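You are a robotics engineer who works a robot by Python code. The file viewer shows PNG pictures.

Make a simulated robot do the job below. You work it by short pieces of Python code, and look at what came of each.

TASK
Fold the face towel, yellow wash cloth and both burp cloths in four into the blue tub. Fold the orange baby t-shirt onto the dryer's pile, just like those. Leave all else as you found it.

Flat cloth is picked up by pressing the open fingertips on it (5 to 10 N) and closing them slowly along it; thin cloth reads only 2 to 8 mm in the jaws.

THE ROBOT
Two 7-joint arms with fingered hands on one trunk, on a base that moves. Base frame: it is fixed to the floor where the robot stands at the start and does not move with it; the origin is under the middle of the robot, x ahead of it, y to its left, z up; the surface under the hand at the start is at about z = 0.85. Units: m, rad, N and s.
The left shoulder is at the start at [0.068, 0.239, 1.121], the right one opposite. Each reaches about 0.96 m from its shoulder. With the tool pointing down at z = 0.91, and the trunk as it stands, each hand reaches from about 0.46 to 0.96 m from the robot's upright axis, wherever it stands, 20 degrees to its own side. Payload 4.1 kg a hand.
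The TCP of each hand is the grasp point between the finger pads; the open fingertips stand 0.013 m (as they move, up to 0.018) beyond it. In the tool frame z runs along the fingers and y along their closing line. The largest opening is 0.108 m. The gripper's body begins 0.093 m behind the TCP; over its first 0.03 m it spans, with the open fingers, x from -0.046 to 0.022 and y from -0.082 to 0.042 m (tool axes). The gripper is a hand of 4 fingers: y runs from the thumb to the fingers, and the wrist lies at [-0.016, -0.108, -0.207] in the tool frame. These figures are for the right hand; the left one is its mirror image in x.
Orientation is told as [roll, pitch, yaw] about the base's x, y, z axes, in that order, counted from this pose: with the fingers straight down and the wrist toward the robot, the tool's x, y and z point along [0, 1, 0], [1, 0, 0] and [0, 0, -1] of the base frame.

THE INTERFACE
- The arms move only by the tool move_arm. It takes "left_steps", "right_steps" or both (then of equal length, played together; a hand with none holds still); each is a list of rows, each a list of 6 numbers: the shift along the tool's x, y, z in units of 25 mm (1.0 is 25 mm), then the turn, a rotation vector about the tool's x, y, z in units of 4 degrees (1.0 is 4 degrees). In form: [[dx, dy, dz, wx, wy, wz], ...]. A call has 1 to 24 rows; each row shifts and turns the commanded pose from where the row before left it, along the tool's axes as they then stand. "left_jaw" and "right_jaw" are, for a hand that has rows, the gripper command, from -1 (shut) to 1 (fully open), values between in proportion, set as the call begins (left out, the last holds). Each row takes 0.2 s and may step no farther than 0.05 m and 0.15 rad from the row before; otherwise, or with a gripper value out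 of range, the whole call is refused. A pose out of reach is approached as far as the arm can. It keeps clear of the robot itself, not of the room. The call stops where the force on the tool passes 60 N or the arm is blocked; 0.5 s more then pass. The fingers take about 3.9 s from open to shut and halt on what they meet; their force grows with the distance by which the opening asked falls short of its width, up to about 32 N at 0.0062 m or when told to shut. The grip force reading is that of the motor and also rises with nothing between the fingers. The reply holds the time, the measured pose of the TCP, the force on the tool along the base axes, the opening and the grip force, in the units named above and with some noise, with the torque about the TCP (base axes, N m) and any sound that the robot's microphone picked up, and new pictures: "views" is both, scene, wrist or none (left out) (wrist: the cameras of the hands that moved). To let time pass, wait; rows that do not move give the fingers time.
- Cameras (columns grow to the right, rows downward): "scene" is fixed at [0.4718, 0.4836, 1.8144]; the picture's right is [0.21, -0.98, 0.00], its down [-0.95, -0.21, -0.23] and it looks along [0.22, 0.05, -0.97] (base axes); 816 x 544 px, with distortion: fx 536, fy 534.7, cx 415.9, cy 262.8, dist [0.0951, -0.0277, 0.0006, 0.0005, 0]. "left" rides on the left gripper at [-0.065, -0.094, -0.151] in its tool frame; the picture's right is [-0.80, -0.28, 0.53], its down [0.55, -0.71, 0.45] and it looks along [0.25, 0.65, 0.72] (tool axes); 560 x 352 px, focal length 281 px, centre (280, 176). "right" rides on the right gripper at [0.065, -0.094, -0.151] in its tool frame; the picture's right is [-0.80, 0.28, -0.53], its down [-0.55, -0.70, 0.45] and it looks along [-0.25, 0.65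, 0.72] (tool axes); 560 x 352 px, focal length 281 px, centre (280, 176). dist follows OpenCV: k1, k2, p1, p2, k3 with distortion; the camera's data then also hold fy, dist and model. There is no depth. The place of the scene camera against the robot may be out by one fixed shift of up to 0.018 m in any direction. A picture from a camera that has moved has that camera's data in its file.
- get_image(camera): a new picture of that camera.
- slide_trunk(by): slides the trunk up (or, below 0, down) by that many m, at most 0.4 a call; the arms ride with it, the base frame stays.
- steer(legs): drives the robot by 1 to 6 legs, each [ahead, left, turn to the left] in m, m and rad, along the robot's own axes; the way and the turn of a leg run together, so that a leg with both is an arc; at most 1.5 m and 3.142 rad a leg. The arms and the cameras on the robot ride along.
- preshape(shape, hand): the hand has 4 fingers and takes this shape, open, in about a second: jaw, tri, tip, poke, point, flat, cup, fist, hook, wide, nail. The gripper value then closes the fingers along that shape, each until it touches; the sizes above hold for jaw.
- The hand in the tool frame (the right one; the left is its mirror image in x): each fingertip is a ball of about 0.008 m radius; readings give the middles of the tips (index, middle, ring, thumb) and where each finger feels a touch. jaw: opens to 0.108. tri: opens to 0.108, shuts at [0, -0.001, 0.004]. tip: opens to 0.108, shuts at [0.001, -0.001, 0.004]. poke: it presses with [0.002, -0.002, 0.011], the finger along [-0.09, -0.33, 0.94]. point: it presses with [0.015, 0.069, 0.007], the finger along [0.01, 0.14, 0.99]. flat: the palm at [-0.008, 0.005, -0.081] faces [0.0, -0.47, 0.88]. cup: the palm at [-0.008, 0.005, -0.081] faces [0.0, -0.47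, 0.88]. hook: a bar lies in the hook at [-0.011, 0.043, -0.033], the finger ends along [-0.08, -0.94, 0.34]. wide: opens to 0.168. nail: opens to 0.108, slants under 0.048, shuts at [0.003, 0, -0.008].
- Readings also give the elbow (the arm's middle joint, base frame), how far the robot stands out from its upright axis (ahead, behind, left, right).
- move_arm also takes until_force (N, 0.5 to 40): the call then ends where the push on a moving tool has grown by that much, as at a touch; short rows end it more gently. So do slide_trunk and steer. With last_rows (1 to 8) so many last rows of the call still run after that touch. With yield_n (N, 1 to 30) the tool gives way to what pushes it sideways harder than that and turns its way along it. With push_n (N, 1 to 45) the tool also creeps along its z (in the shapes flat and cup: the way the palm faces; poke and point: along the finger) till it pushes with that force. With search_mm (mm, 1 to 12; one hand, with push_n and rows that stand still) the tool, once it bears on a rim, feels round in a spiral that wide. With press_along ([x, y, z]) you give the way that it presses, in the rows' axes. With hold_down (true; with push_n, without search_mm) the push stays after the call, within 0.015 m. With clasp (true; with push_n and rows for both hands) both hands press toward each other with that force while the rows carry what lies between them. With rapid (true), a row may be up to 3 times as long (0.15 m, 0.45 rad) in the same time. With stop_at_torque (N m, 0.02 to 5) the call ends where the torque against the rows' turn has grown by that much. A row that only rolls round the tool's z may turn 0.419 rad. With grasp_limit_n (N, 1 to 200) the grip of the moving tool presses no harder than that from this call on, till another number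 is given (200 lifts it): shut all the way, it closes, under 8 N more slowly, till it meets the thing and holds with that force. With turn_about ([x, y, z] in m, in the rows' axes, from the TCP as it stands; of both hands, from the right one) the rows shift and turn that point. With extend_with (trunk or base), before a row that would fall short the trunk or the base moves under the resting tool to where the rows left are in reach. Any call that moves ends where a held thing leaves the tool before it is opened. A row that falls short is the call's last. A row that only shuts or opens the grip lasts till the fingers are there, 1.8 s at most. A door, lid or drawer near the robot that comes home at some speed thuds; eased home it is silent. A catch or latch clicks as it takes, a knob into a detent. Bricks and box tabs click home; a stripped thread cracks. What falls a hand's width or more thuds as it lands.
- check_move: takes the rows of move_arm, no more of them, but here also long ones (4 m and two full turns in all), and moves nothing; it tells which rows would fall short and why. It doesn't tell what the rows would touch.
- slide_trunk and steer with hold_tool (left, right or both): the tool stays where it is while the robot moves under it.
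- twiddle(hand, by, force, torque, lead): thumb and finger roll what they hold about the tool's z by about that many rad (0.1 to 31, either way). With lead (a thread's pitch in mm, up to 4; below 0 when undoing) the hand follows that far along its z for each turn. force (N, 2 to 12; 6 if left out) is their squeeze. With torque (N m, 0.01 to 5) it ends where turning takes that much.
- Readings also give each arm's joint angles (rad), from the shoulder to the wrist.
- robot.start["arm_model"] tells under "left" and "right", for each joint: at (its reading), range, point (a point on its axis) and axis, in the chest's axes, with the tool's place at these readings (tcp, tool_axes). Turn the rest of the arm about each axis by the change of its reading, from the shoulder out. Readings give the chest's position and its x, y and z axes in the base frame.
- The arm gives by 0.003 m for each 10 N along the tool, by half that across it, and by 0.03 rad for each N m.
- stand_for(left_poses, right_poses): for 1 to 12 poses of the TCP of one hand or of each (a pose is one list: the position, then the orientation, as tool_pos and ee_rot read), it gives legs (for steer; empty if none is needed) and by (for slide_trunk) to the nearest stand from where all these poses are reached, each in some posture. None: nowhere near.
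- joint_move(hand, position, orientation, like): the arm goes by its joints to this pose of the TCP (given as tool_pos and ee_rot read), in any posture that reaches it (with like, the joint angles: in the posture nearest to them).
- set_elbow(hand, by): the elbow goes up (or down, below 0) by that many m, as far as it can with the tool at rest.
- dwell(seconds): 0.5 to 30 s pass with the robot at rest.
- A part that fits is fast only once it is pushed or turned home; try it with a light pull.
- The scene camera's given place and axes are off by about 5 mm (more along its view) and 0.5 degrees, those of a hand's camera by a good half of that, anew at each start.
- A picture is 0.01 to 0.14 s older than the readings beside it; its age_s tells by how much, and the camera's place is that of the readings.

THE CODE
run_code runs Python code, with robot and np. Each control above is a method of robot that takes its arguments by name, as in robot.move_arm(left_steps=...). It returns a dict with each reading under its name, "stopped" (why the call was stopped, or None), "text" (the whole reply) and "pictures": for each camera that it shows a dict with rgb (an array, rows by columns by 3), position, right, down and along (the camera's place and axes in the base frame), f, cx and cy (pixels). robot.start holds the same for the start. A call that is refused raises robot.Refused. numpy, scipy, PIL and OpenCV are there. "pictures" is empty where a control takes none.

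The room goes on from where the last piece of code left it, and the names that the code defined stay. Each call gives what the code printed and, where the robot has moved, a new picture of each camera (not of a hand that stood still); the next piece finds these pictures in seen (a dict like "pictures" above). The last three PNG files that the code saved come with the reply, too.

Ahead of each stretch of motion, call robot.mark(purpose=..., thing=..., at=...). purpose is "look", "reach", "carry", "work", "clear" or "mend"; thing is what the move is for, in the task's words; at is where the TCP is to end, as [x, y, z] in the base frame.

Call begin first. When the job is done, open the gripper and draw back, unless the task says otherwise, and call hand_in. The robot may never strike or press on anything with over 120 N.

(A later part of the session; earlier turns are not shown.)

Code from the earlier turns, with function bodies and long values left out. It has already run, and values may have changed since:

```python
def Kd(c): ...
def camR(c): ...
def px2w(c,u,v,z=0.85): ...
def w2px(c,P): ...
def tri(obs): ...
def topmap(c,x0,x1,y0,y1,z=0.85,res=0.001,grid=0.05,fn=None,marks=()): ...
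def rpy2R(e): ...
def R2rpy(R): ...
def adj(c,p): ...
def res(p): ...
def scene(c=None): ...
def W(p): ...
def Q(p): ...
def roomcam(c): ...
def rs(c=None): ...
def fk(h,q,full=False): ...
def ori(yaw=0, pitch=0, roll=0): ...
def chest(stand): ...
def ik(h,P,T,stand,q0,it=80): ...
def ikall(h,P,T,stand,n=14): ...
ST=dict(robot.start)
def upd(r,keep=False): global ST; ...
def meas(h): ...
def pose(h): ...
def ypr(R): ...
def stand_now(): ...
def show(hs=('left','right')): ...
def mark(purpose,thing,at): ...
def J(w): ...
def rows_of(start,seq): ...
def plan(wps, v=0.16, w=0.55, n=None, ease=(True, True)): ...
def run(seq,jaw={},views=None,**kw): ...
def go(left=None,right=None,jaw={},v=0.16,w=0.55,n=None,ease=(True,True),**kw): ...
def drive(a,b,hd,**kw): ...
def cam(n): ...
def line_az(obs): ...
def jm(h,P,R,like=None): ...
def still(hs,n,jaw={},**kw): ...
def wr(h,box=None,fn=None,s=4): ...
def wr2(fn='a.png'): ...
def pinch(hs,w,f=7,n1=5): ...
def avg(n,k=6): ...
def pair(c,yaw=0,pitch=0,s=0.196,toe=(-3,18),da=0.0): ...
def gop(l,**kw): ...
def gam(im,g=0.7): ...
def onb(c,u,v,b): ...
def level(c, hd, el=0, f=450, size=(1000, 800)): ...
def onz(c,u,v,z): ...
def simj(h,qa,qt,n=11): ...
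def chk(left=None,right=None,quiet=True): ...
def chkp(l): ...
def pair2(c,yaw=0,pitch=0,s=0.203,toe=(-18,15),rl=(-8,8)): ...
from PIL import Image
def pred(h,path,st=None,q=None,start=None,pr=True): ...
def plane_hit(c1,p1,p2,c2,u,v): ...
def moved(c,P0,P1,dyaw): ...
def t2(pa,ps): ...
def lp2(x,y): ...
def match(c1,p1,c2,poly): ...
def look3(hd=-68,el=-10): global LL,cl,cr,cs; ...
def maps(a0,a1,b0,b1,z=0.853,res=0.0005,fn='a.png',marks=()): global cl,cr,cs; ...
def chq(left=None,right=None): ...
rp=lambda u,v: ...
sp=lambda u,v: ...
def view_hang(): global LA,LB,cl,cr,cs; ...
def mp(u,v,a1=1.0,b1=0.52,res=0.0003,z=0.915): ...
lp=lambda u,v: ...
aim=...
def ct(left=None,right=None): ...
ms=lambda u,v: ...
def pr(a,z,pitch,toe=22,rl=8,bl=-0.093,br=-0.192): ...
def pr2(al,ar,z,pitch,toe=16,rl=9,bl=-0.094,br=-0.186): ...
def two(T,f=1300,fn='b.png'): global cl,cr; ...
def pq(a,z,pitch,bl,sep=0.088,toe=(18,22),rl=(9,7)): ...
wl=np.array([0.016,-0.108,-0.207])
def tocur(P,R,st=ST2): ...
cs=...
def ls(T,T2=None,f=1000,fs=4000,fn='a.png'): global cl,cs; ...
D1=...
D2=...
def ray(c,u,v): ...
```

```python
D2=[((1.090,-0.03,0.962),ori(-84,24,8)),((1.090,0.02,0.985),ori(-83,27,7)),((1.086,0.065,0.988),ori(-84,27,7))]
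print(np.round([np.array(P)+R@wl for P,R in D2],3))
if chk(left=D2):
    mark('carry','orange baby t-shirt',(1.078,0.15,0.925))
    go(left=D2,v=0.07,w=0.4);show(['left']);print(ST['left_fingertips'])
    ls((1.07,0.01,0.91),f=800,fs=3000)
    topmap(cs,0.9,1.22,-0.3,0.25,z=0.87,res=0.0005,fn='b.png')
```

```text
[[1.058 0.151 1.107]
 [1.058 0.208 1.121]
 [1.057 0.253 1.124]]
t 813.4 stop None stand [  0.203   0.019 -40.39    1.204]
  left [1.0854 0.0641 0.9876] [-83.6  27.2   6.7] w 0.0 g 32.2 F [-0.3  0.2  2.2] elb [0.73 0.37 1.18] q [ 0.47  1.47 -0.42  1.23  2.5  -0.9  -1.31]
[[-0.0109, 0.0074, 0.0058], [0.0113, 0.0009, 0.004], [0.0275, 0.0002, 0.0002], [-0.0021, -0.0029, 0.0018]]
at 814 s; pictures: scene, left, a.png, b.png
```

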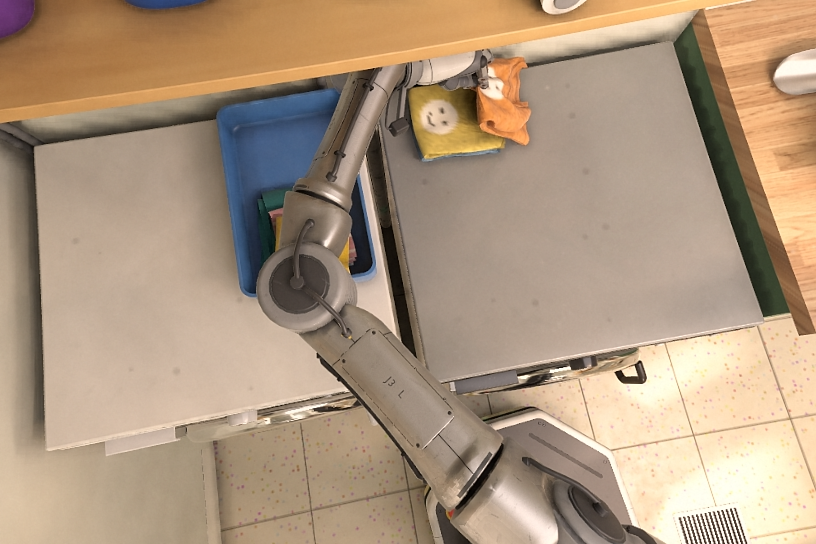

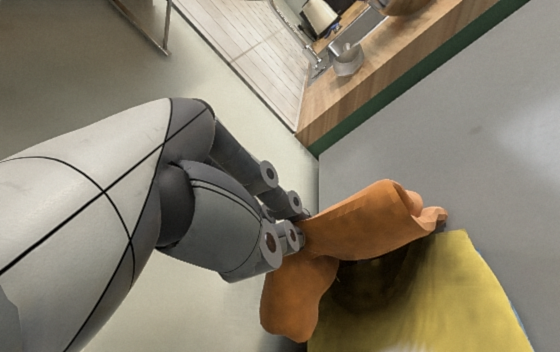

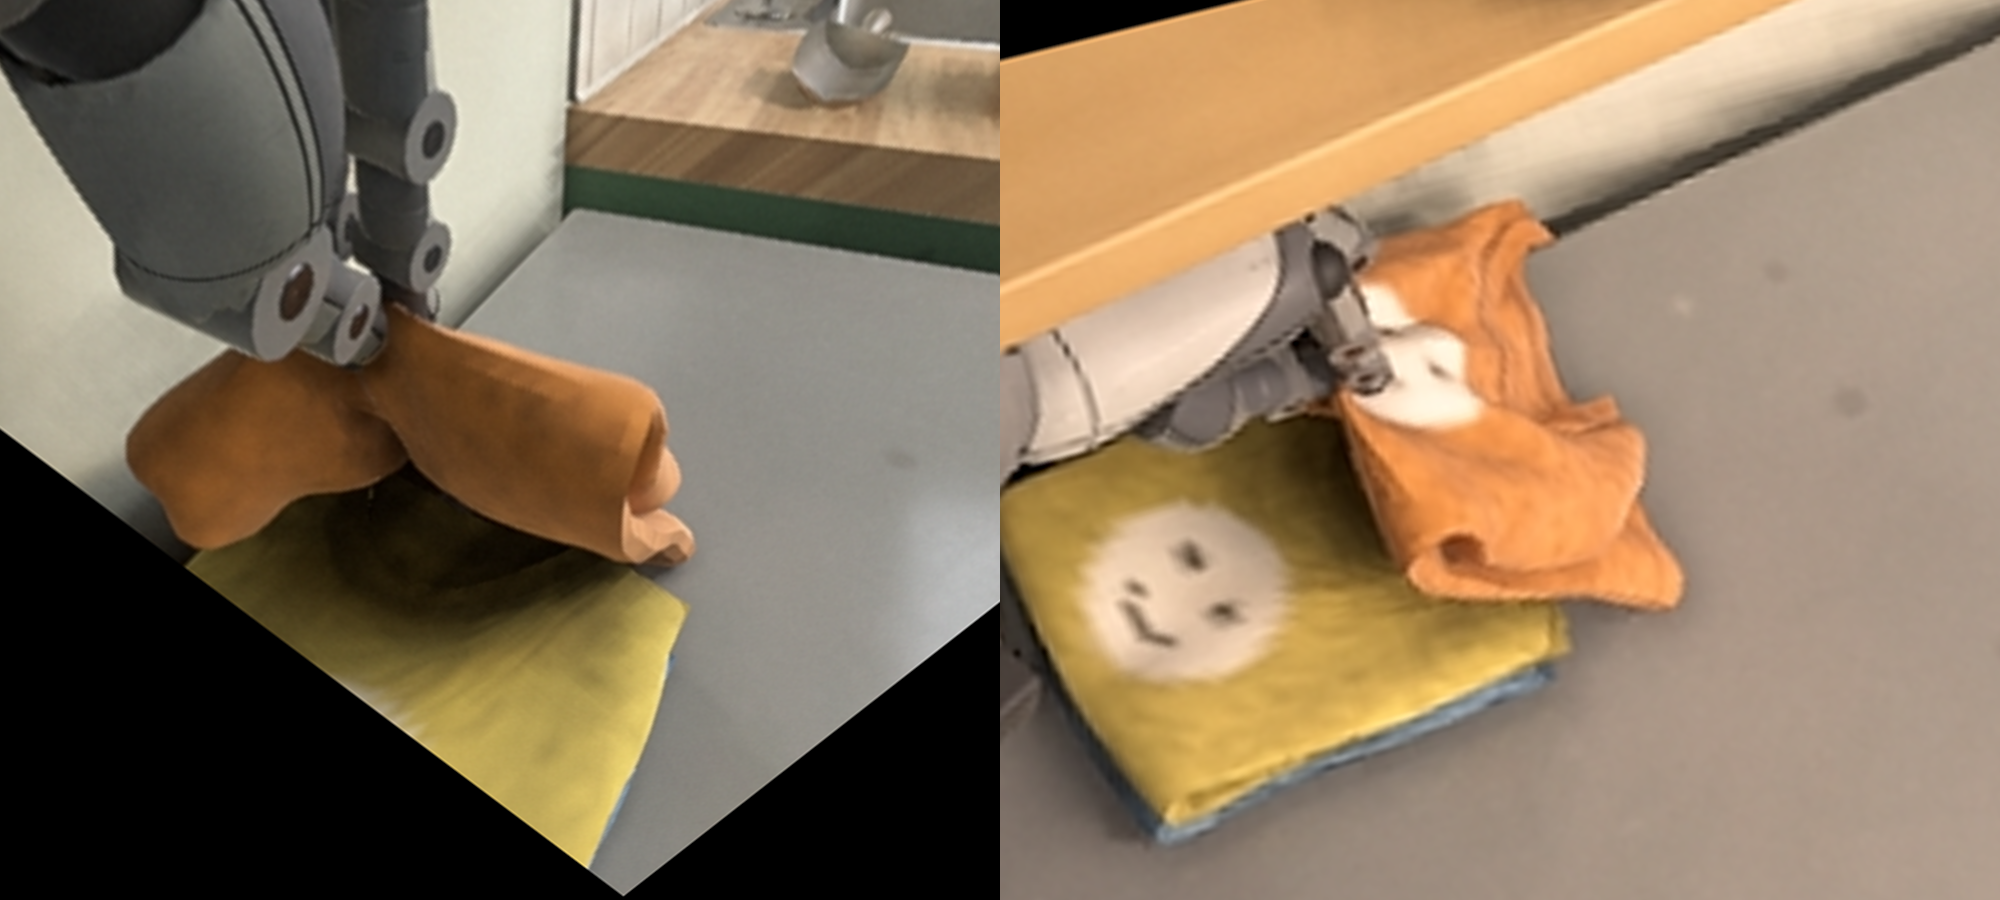

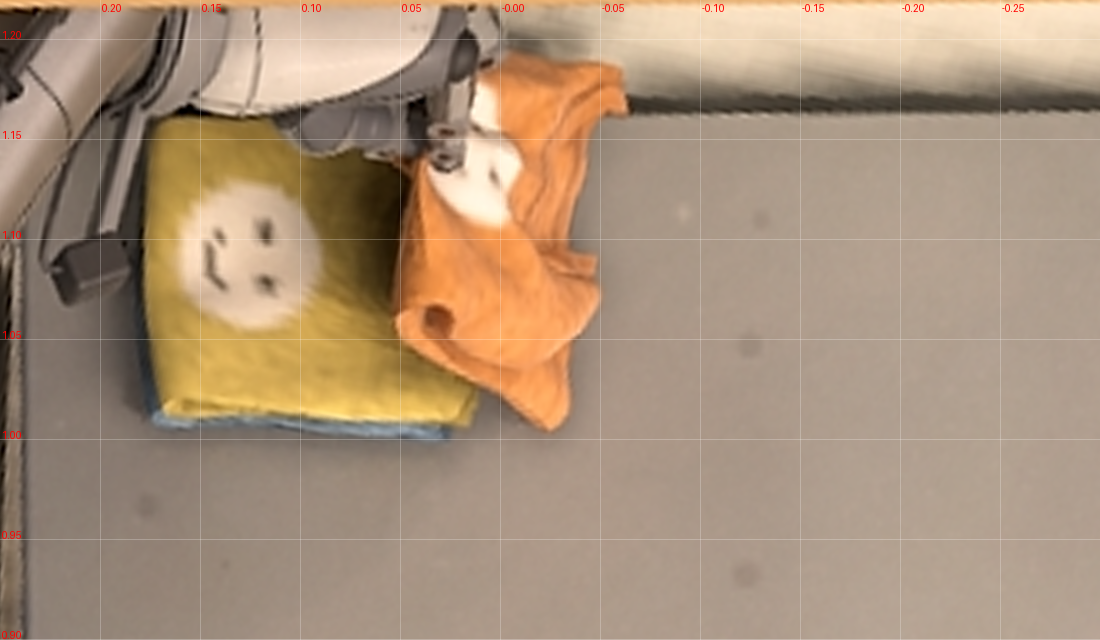

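```python
D3=[((1.081,0.11,0.978),ori(-87,25,7)),((1.077,0.142,0.956),ori(-89,21,6)),((1.076,0.152,0.938),ori(-90,17,5))]
print(np.round([np.array(P)+R@wl for P,R in D3],3))
if chk(left=D3):
    go(left=D3,v=0.06,w=0.4);show(['left']);print(ST['left_fingertips'])
    ls((1.07,0.09,0.90),f=800,fs=3400)
    topmap(cs,0.94,1.22,-0.1,0.27,z=0.9,res=0.0004,fn='b.png')
```

```text
[[1.062 0.295 1.12 ]
 [1.068 0.317 1.111]
 [1.074 0.316 1.105]]
t 816.9 stop None stand [  0.203   0.019 -40.39    1.204]
  left [1.076  0.1521 0.9383] [-90.4  16.8   5.2] w 0.0 g 32.1 F [1.6 1.2 1.1] elb [0.74 0.36 1.17] q [ 0.47  1.43 -0.42  1.02  2.39 -1.21 -1.44]
[[-0.0109, 0.0074, 0.0058], [0.0109, 0.0025, 0.004], [0.0275, 0.0002, 0.0002], [-0.0021, -0.0029, 0.0018]]
at 817 s; pictures: scene, left, a.png, b.png
```

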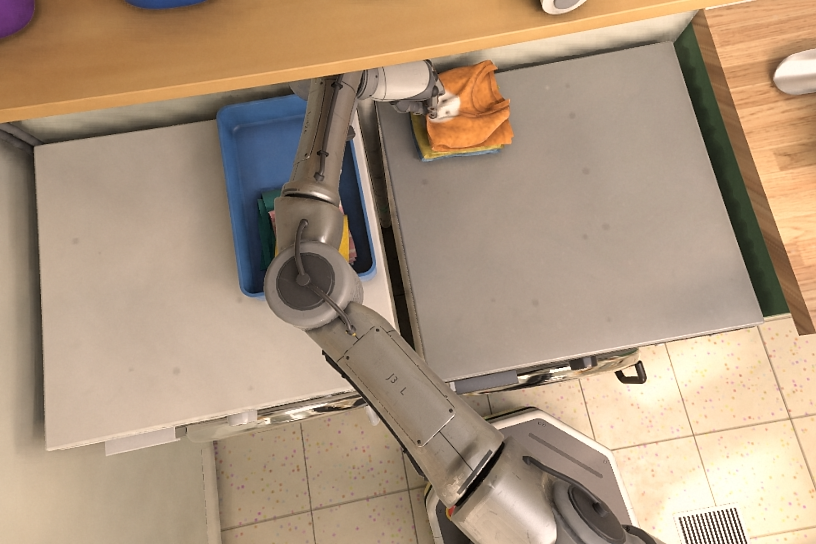

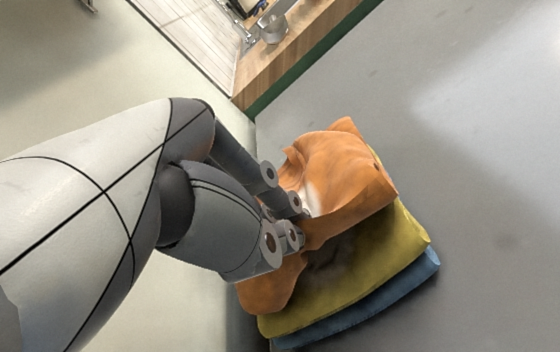

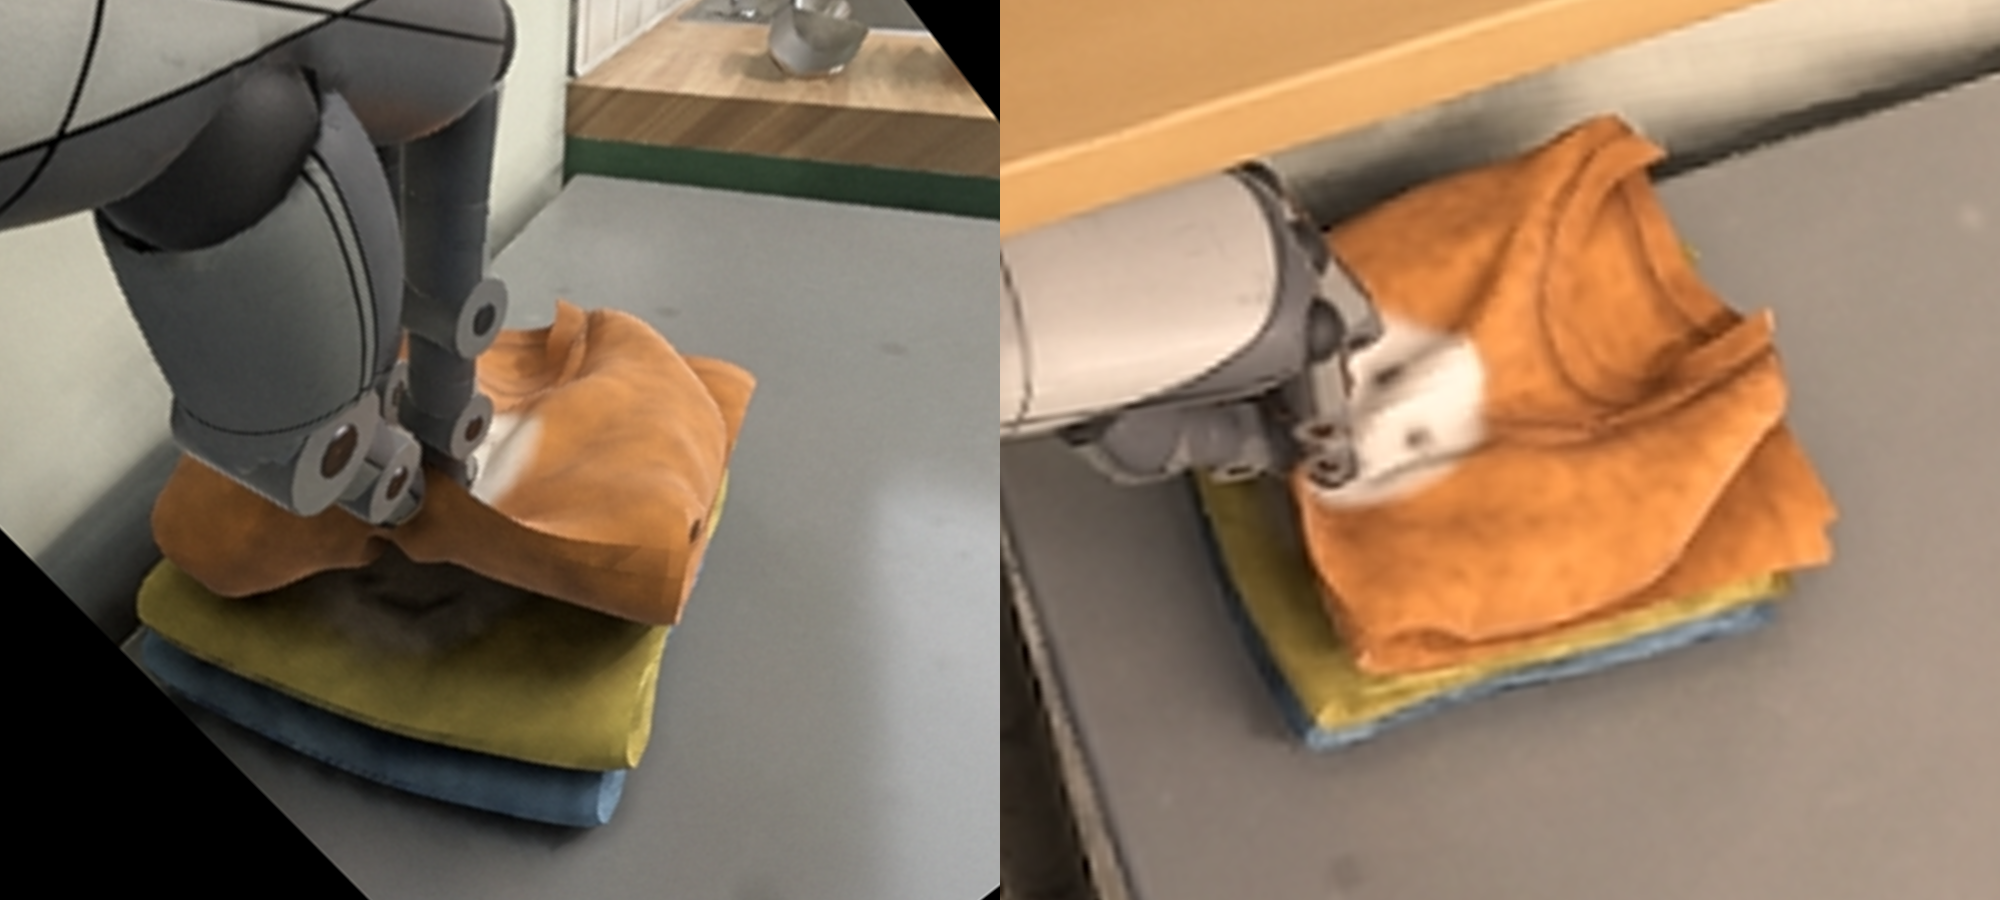

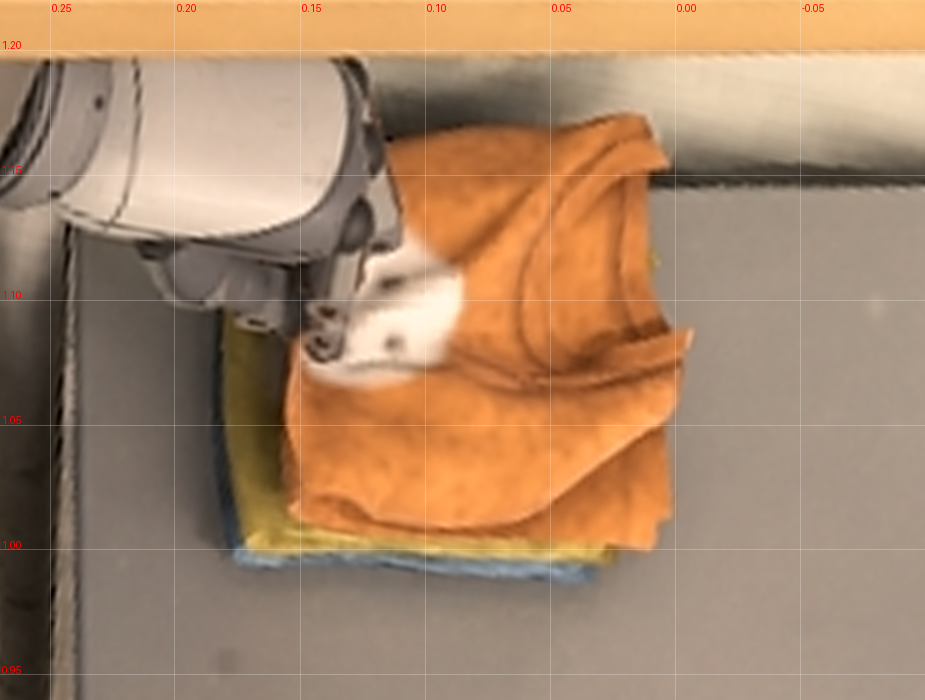

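```python
D4=[((1.074,0.163,0.928),ori(-90,14,4)),((1.073,0.167,0.914),ori(-90,11,3))]
if chk(left=D4):
    mark('carry','orange baby t-shirt',(1.073,0.167,0.914))
    go(left=D4,v=0.04,w=0.3);show(['left']);print(ST['left_fingertips'])
    ls((1.07,0.11,0.90),f=800,fs=3400)
    topmap(cs,0.94,1.22,-0.1,0.27,z=0.9,res=0.0004,fn='b.png')
```

```text
t 818.4 stop None stand [  0.203   0.019 -40.39    1.202]
  left [1.0719 0.1669 0.9151] [-89.9  11.3   3. ] w 0.0 g 32.5 F [ 1.3 -1.2  2.7] elb [0.74 0.35 1.17] q [ 0.52  1.44 -0.52  1.    2.34 -1.22 -1.42]
[[-0.0109, 0.0074, 0.0058], [0.0109, 0.0025, 0.004], [0.0275, 0.0002, 0.0002], [-0.0014, -0.0016, 0.0019]]
at 819 s; pictures: scene, left, a.png, b.png
```

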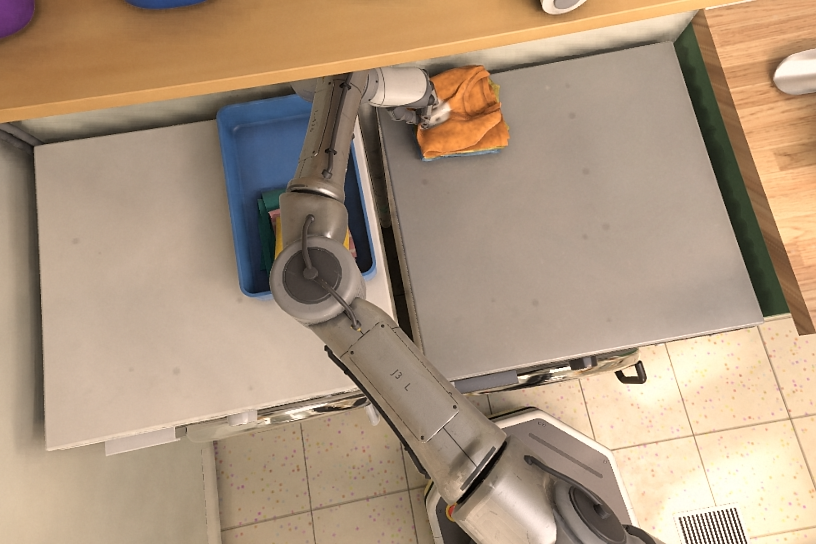

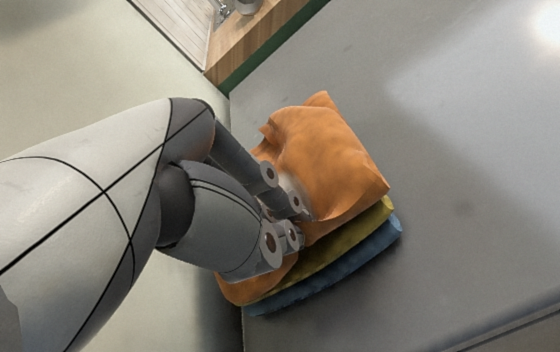

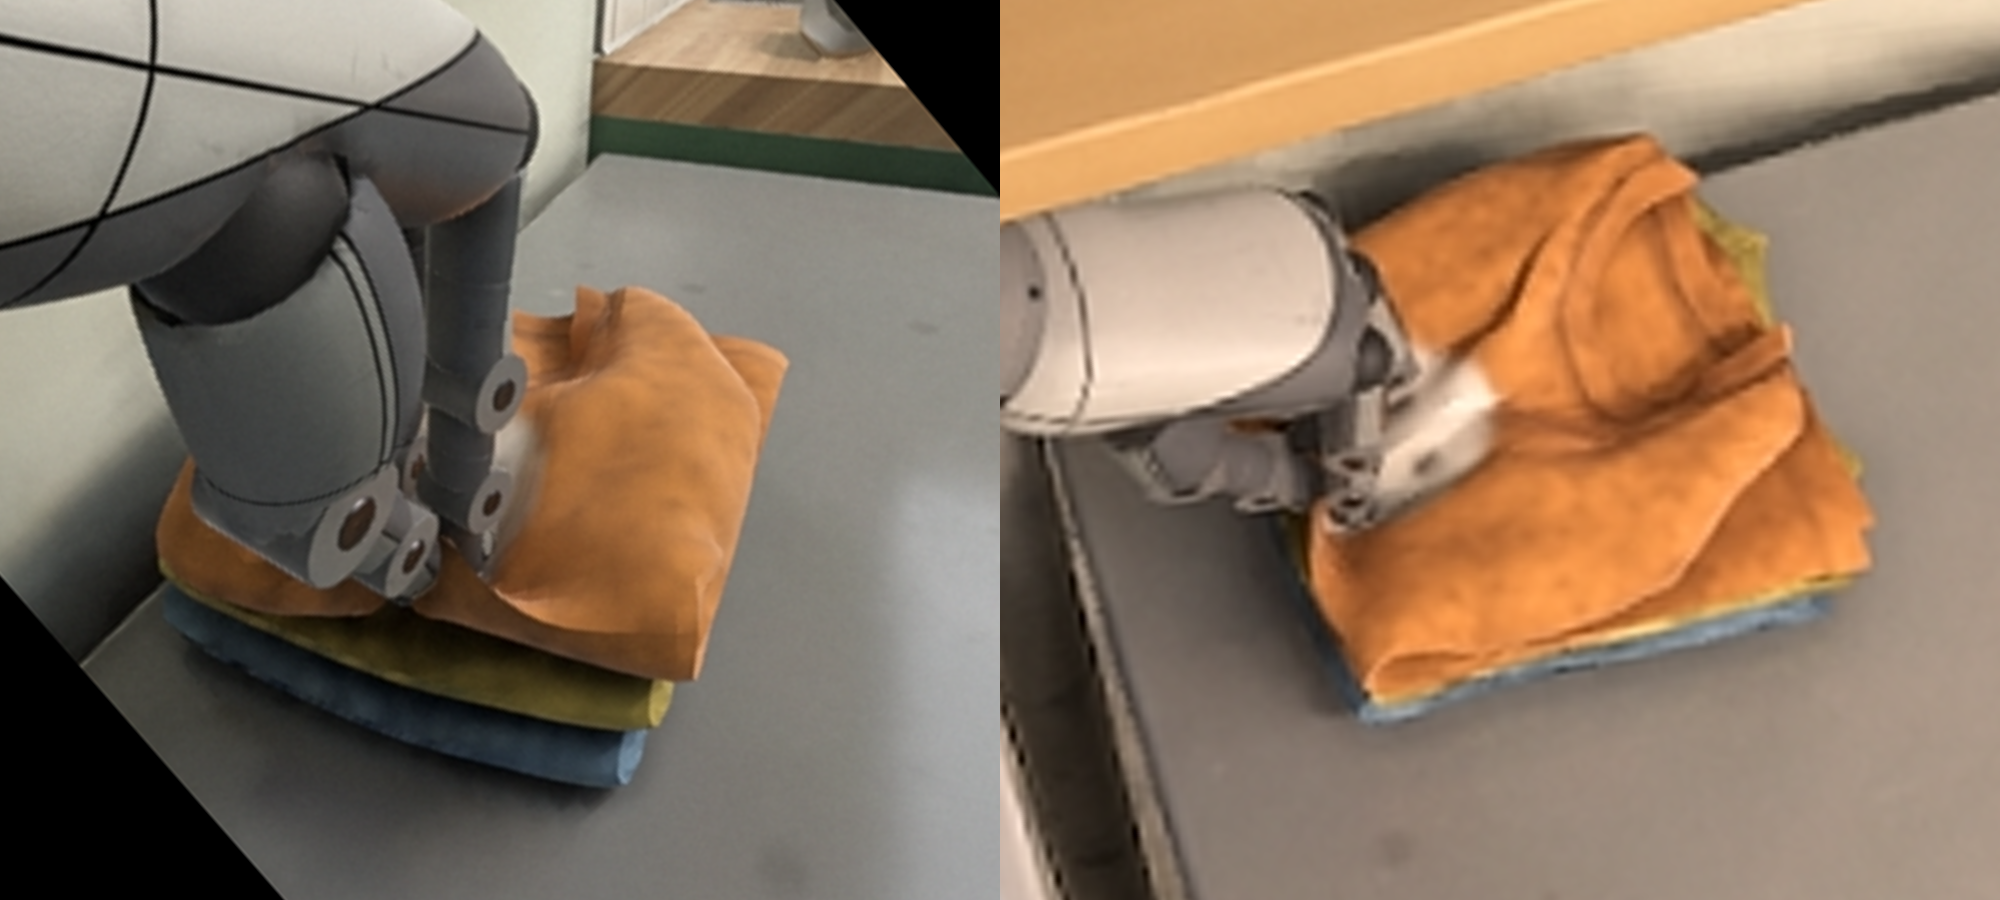

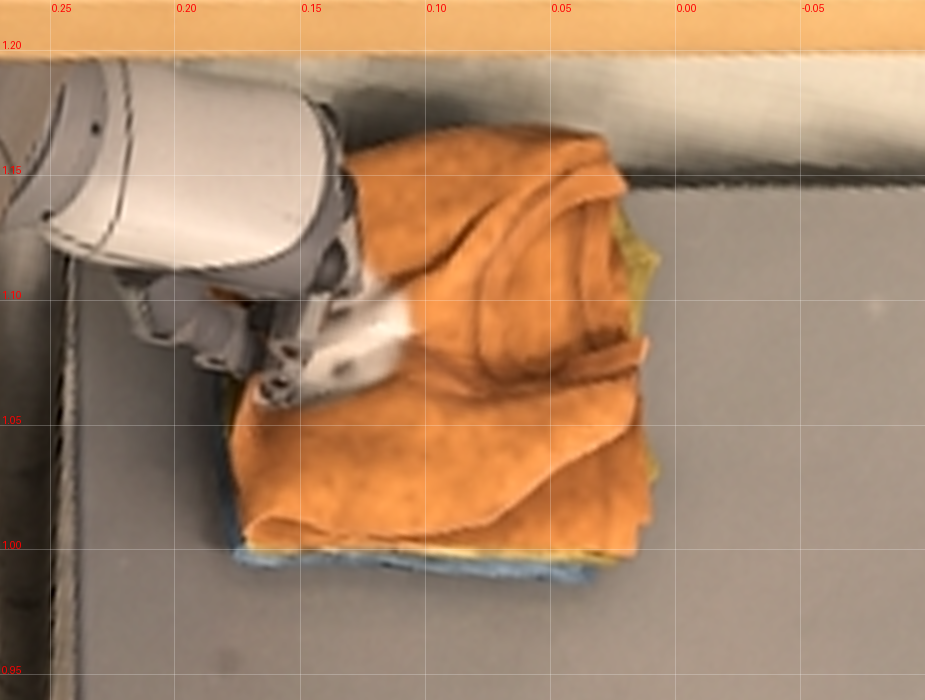

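```python
D5=[((1.072,0.172,0.917),ori(-90,11,3)),((1.072,0.178,0.925),ori(-90,12,3)),((1.066,0.186,0.965),ori(-88,16,5))]
if chk(left=D5):
    mark('clear','orange baby t-shirt',(1.066,0.186,0.965))
    go(left=D5[:2],jaw={'left':0.026},n=7,ease=(True,False));go(left=D5[2:],v=0.06,ease=(False,True));show(['left']);print(ST['left_fingertips'])
    ls((1.07,0.10,0.90),f=900,fs=3400)
    topmap(cs,0.94,1.22,-0.1,0.27,z=0.9,res=0.0004,fn='b.png')
```

```text
t 822.3 stop None stand [  0.203   0.019 -40.39    1.202]
  left [1.0658 0.1858 0.9644] [-88.3  16.    4.7] w 0.0246 g 0.1 F [1.7 0.2 0.2] elb [0.72 0.38 1.2 ] q [ 0.4   1.54 -0.42  1.06  2.48 -1.2  -1.43]
[[-0.008, 0.021, 0.0045], [0.0102, 0.0216, 0.0044], [0.0266, 0.0211, -0.0003], [0.0009, -0.0218, 0.004]]
at 822 s; pictures: scene, left, a.png, b.png
```

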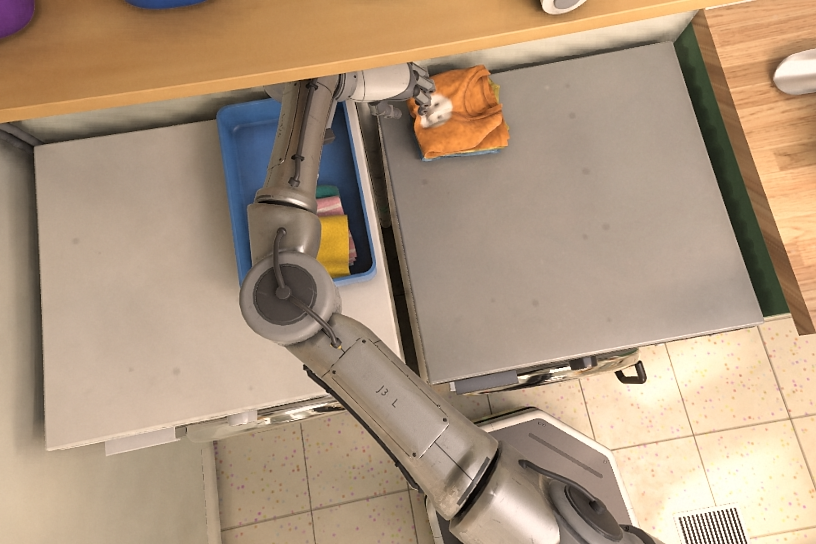

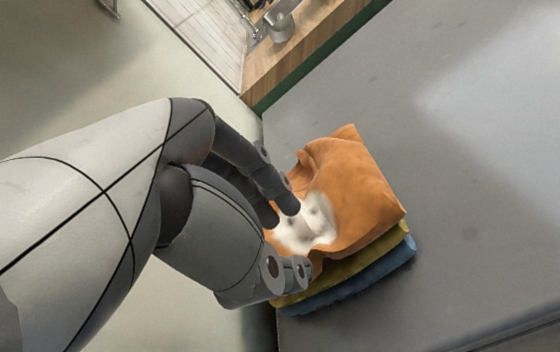

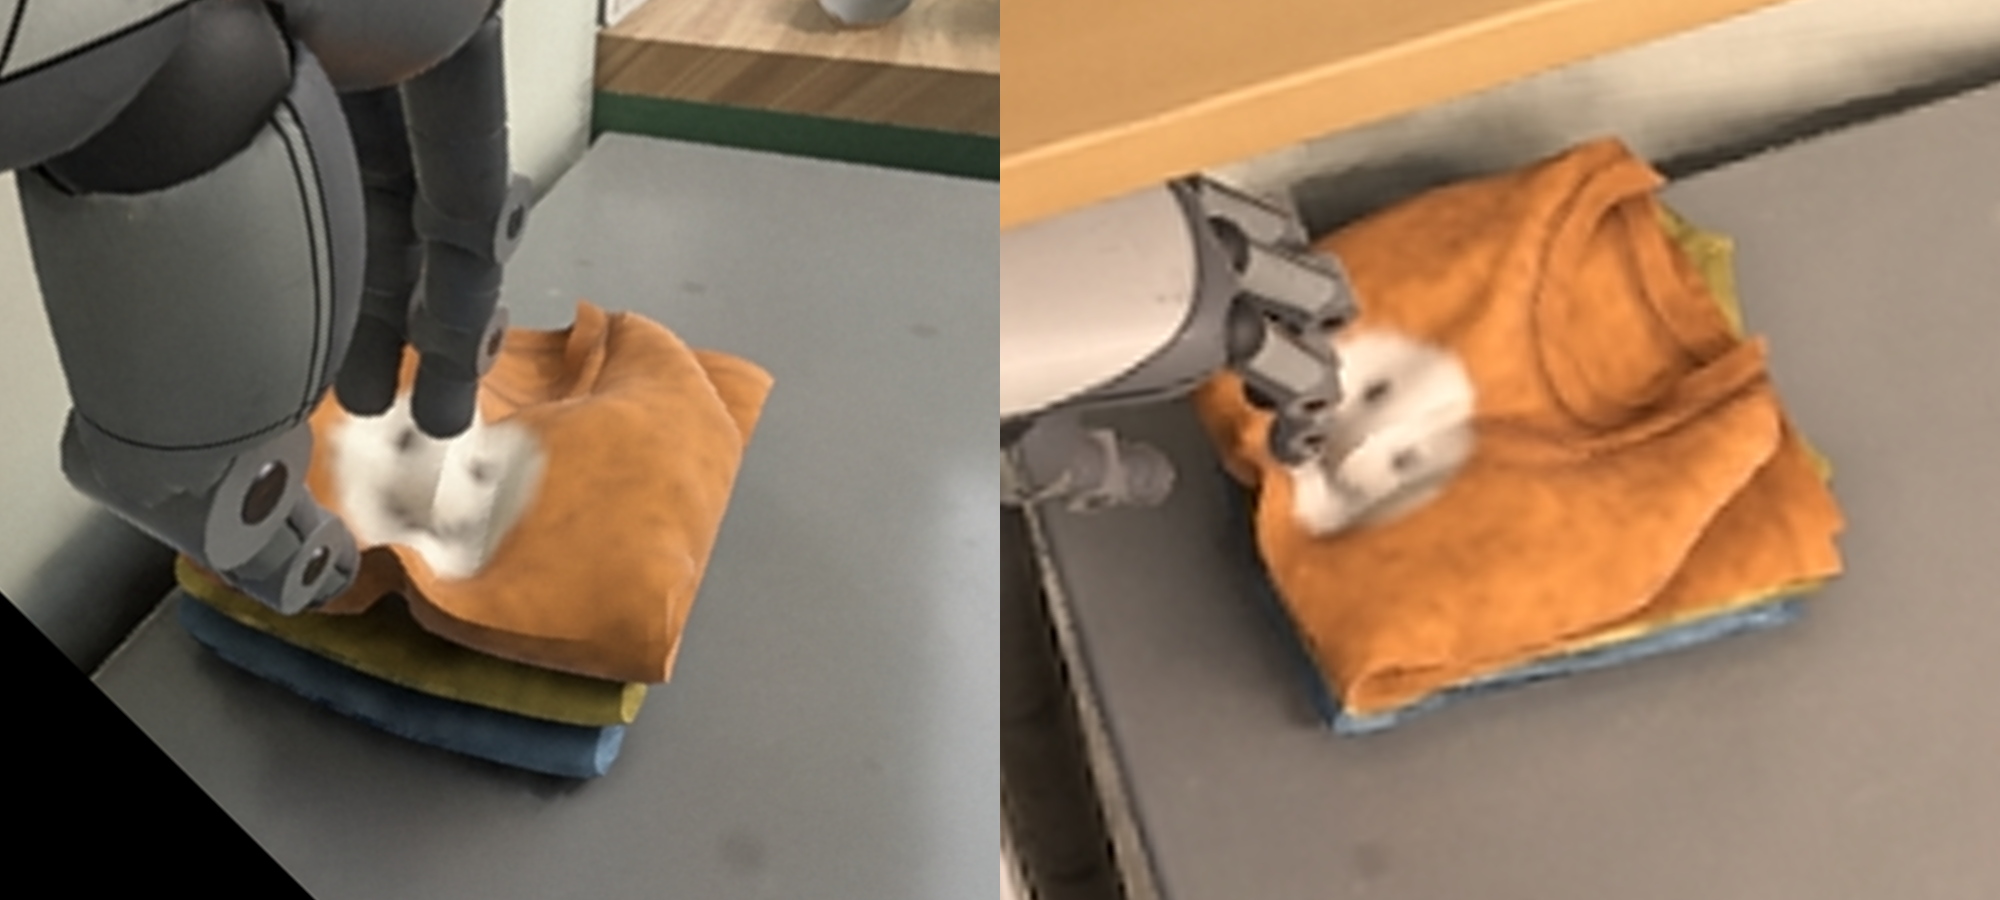

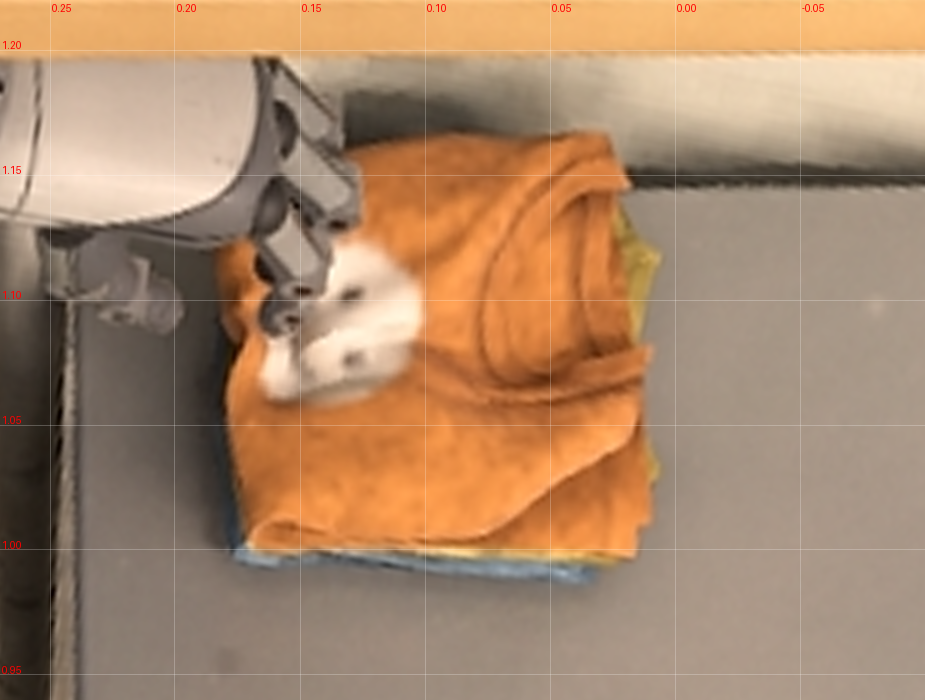

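```python
cl=avg('left',4);cs=avg('scene',4)
A=aim(cl,(1.06,0.10,0.905),f=1300);B=aim(cs,(1.075,0.10,0.905),f=4400)
im=Image.new('RGB',(2000,900));im.paste(Image.fromarray(A['rgb']),(0,0));im.paste(Image.fromarray(B['rgb']),(1000,0));im.save('a.png')
A0=aim(cl,(1.07,0.10,0.90),f=900);B0=aim(cs,(1.07,0.10,0.90),f=3400)
for nm,pa,pb in (('near neck pt',(583,300),(762,338)),('near hem corner',(773,381),(842,572)),('fold corner low',(668,682),(345,712)),('eye near',(479,469),(407,460)),('eye far',(405,438),(375,388)),('blue corner',(603,775),(338,735)),('shoulder',(630,313),(780,425))):
    print(nm,tri([(A0,*pa),(B0,*pb)]))
```

```text
near neck pt (array([1.072 , 0.0133, 0.9122]), [0.002207055624115471, 0.0022070556241154974])
near hem corner (array([0.9963, 0.016 , 0.8953]), [0.002456530656774555, 0.002456530656774594])
fold corner low (array([0.9988, 0.1729, 0.9043]), [0.001366982070913257, 0.0013669820709132695])
eye near (array([1.0654, 0.1307, 0.9175]), [0.0013838789581525446, 0.0013838789581525552])
eye far (array([1.088 , 0.1329, 0.9241]), [0.0019279965209210153, 0.0019279965209207553])
blue corner (array([1.0117, 0.173 , 0.8588]), [0.0017268446881594838, 0.0017268446881590924])
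shoulder (array([1.0478, 0.0181, 0.9107]), [0.0026388999239799287, 0.0026388999239798693])
at 822 s; pictures: a.png
```

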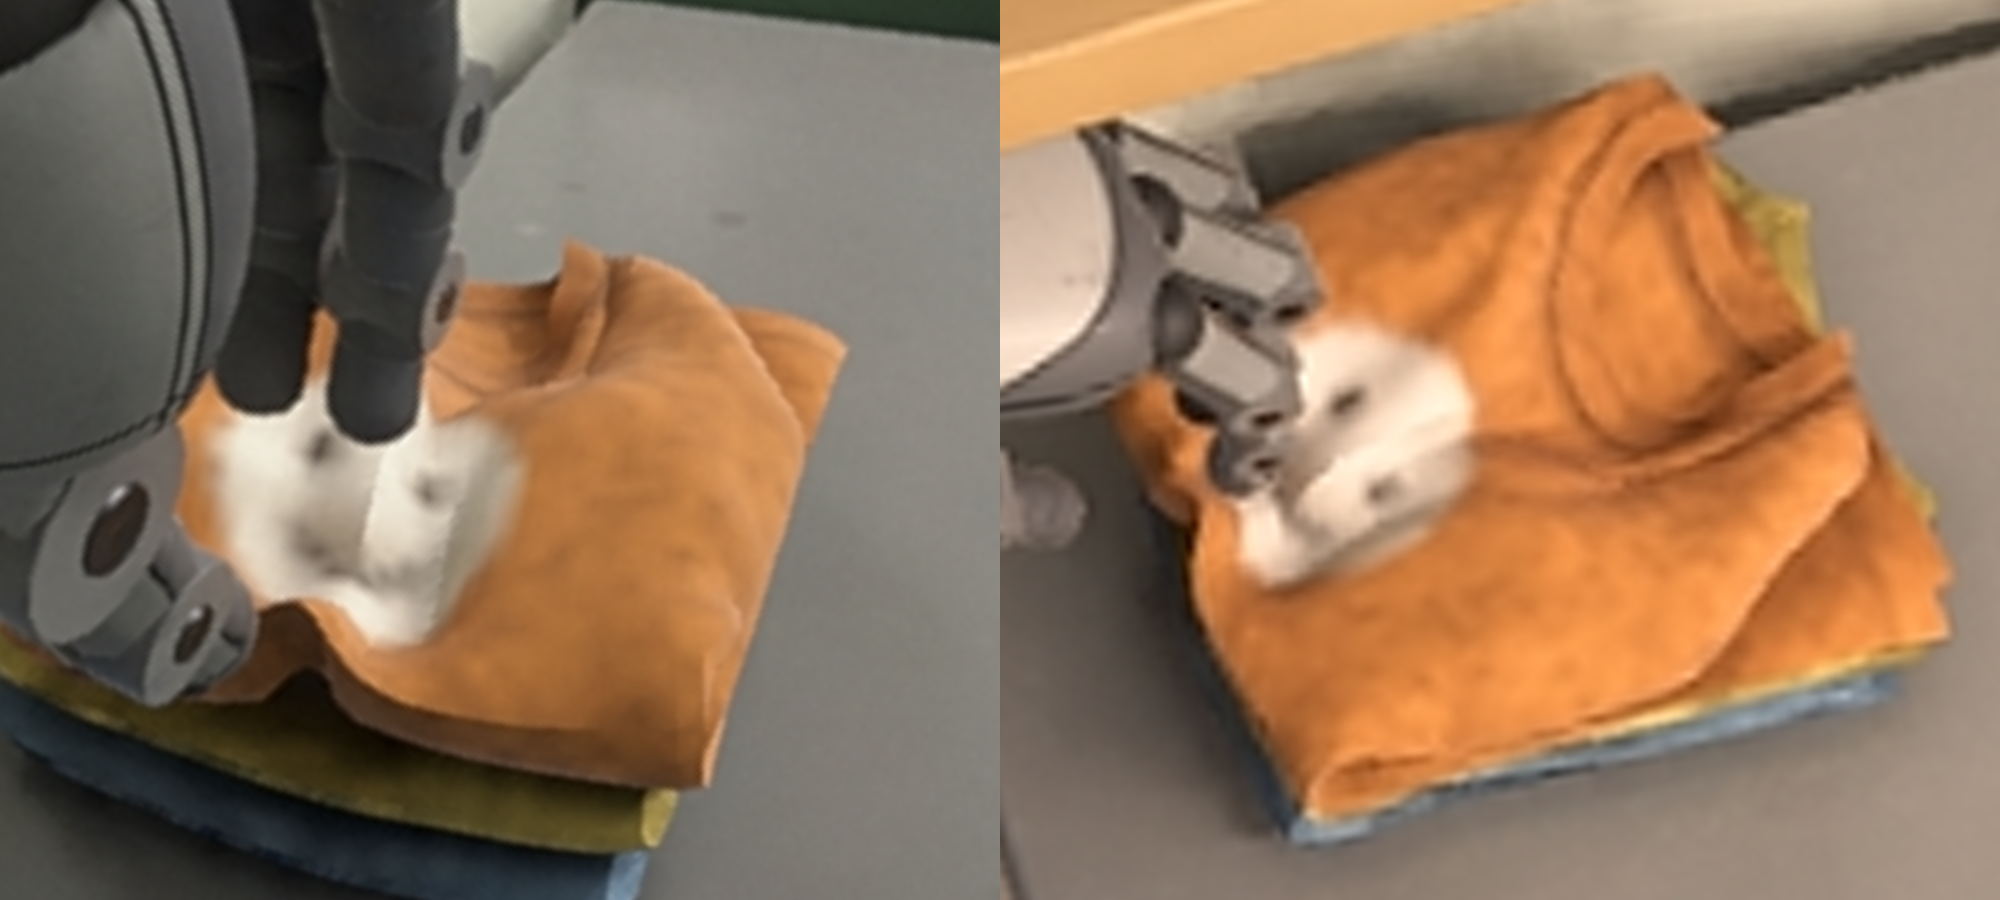

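```python
S1=[((1.060,0.11,0.962),ori(-88,12,2)),((1.056,0.045,0.945),ori(-88,8,0)),((1.054,0.038,0.916),ori(-88,6,-2))]
S2=[((1.028,0.035,0.914),ori(-88,6,-2))]
if chk(left=S1+S2):
    mark('work','orange baby t-shirt',(1.028,0.035,0.914))
    go(left=S1,jaw={'left':0.006},v=0.08);show(['left'])
    ls((1.06,0.05,0.905),f=900,fs=3800,fn='c.png')
    go(left=S2,v=0.035);show(['left'])
    ls((1.06,0.05,0.905),f=900,fs=3800)
```

```text
t 825.0 stop None stand [  0.203   0.019 -40.39    1.203]
  left [1.055  0.0383 0.9169] [-87.6   5.8  -2.1] w 0.007 g 0.0 F [ 2.  -0.5  1.8] elb [0.76 0.32 1.17] q [ 0.69  1.36 -0.66  1.24  2.1  -1.09 -1.  ]
t 826.4 stop None stand [  0.203   0.019 -40.39    1.201]
  left [1.028  0.0351 0.9135] [-88.2   6.2  -2.1] w 0.0059 g 0.0 F [2.8 0.2 1.3] elb [0.75 0.34 1.18] q [ 0.64  1.42 -0.69  1.38  2.15 -1.   -0.96]
at 827 s; pictures: scene, left, c.png, a.png
```

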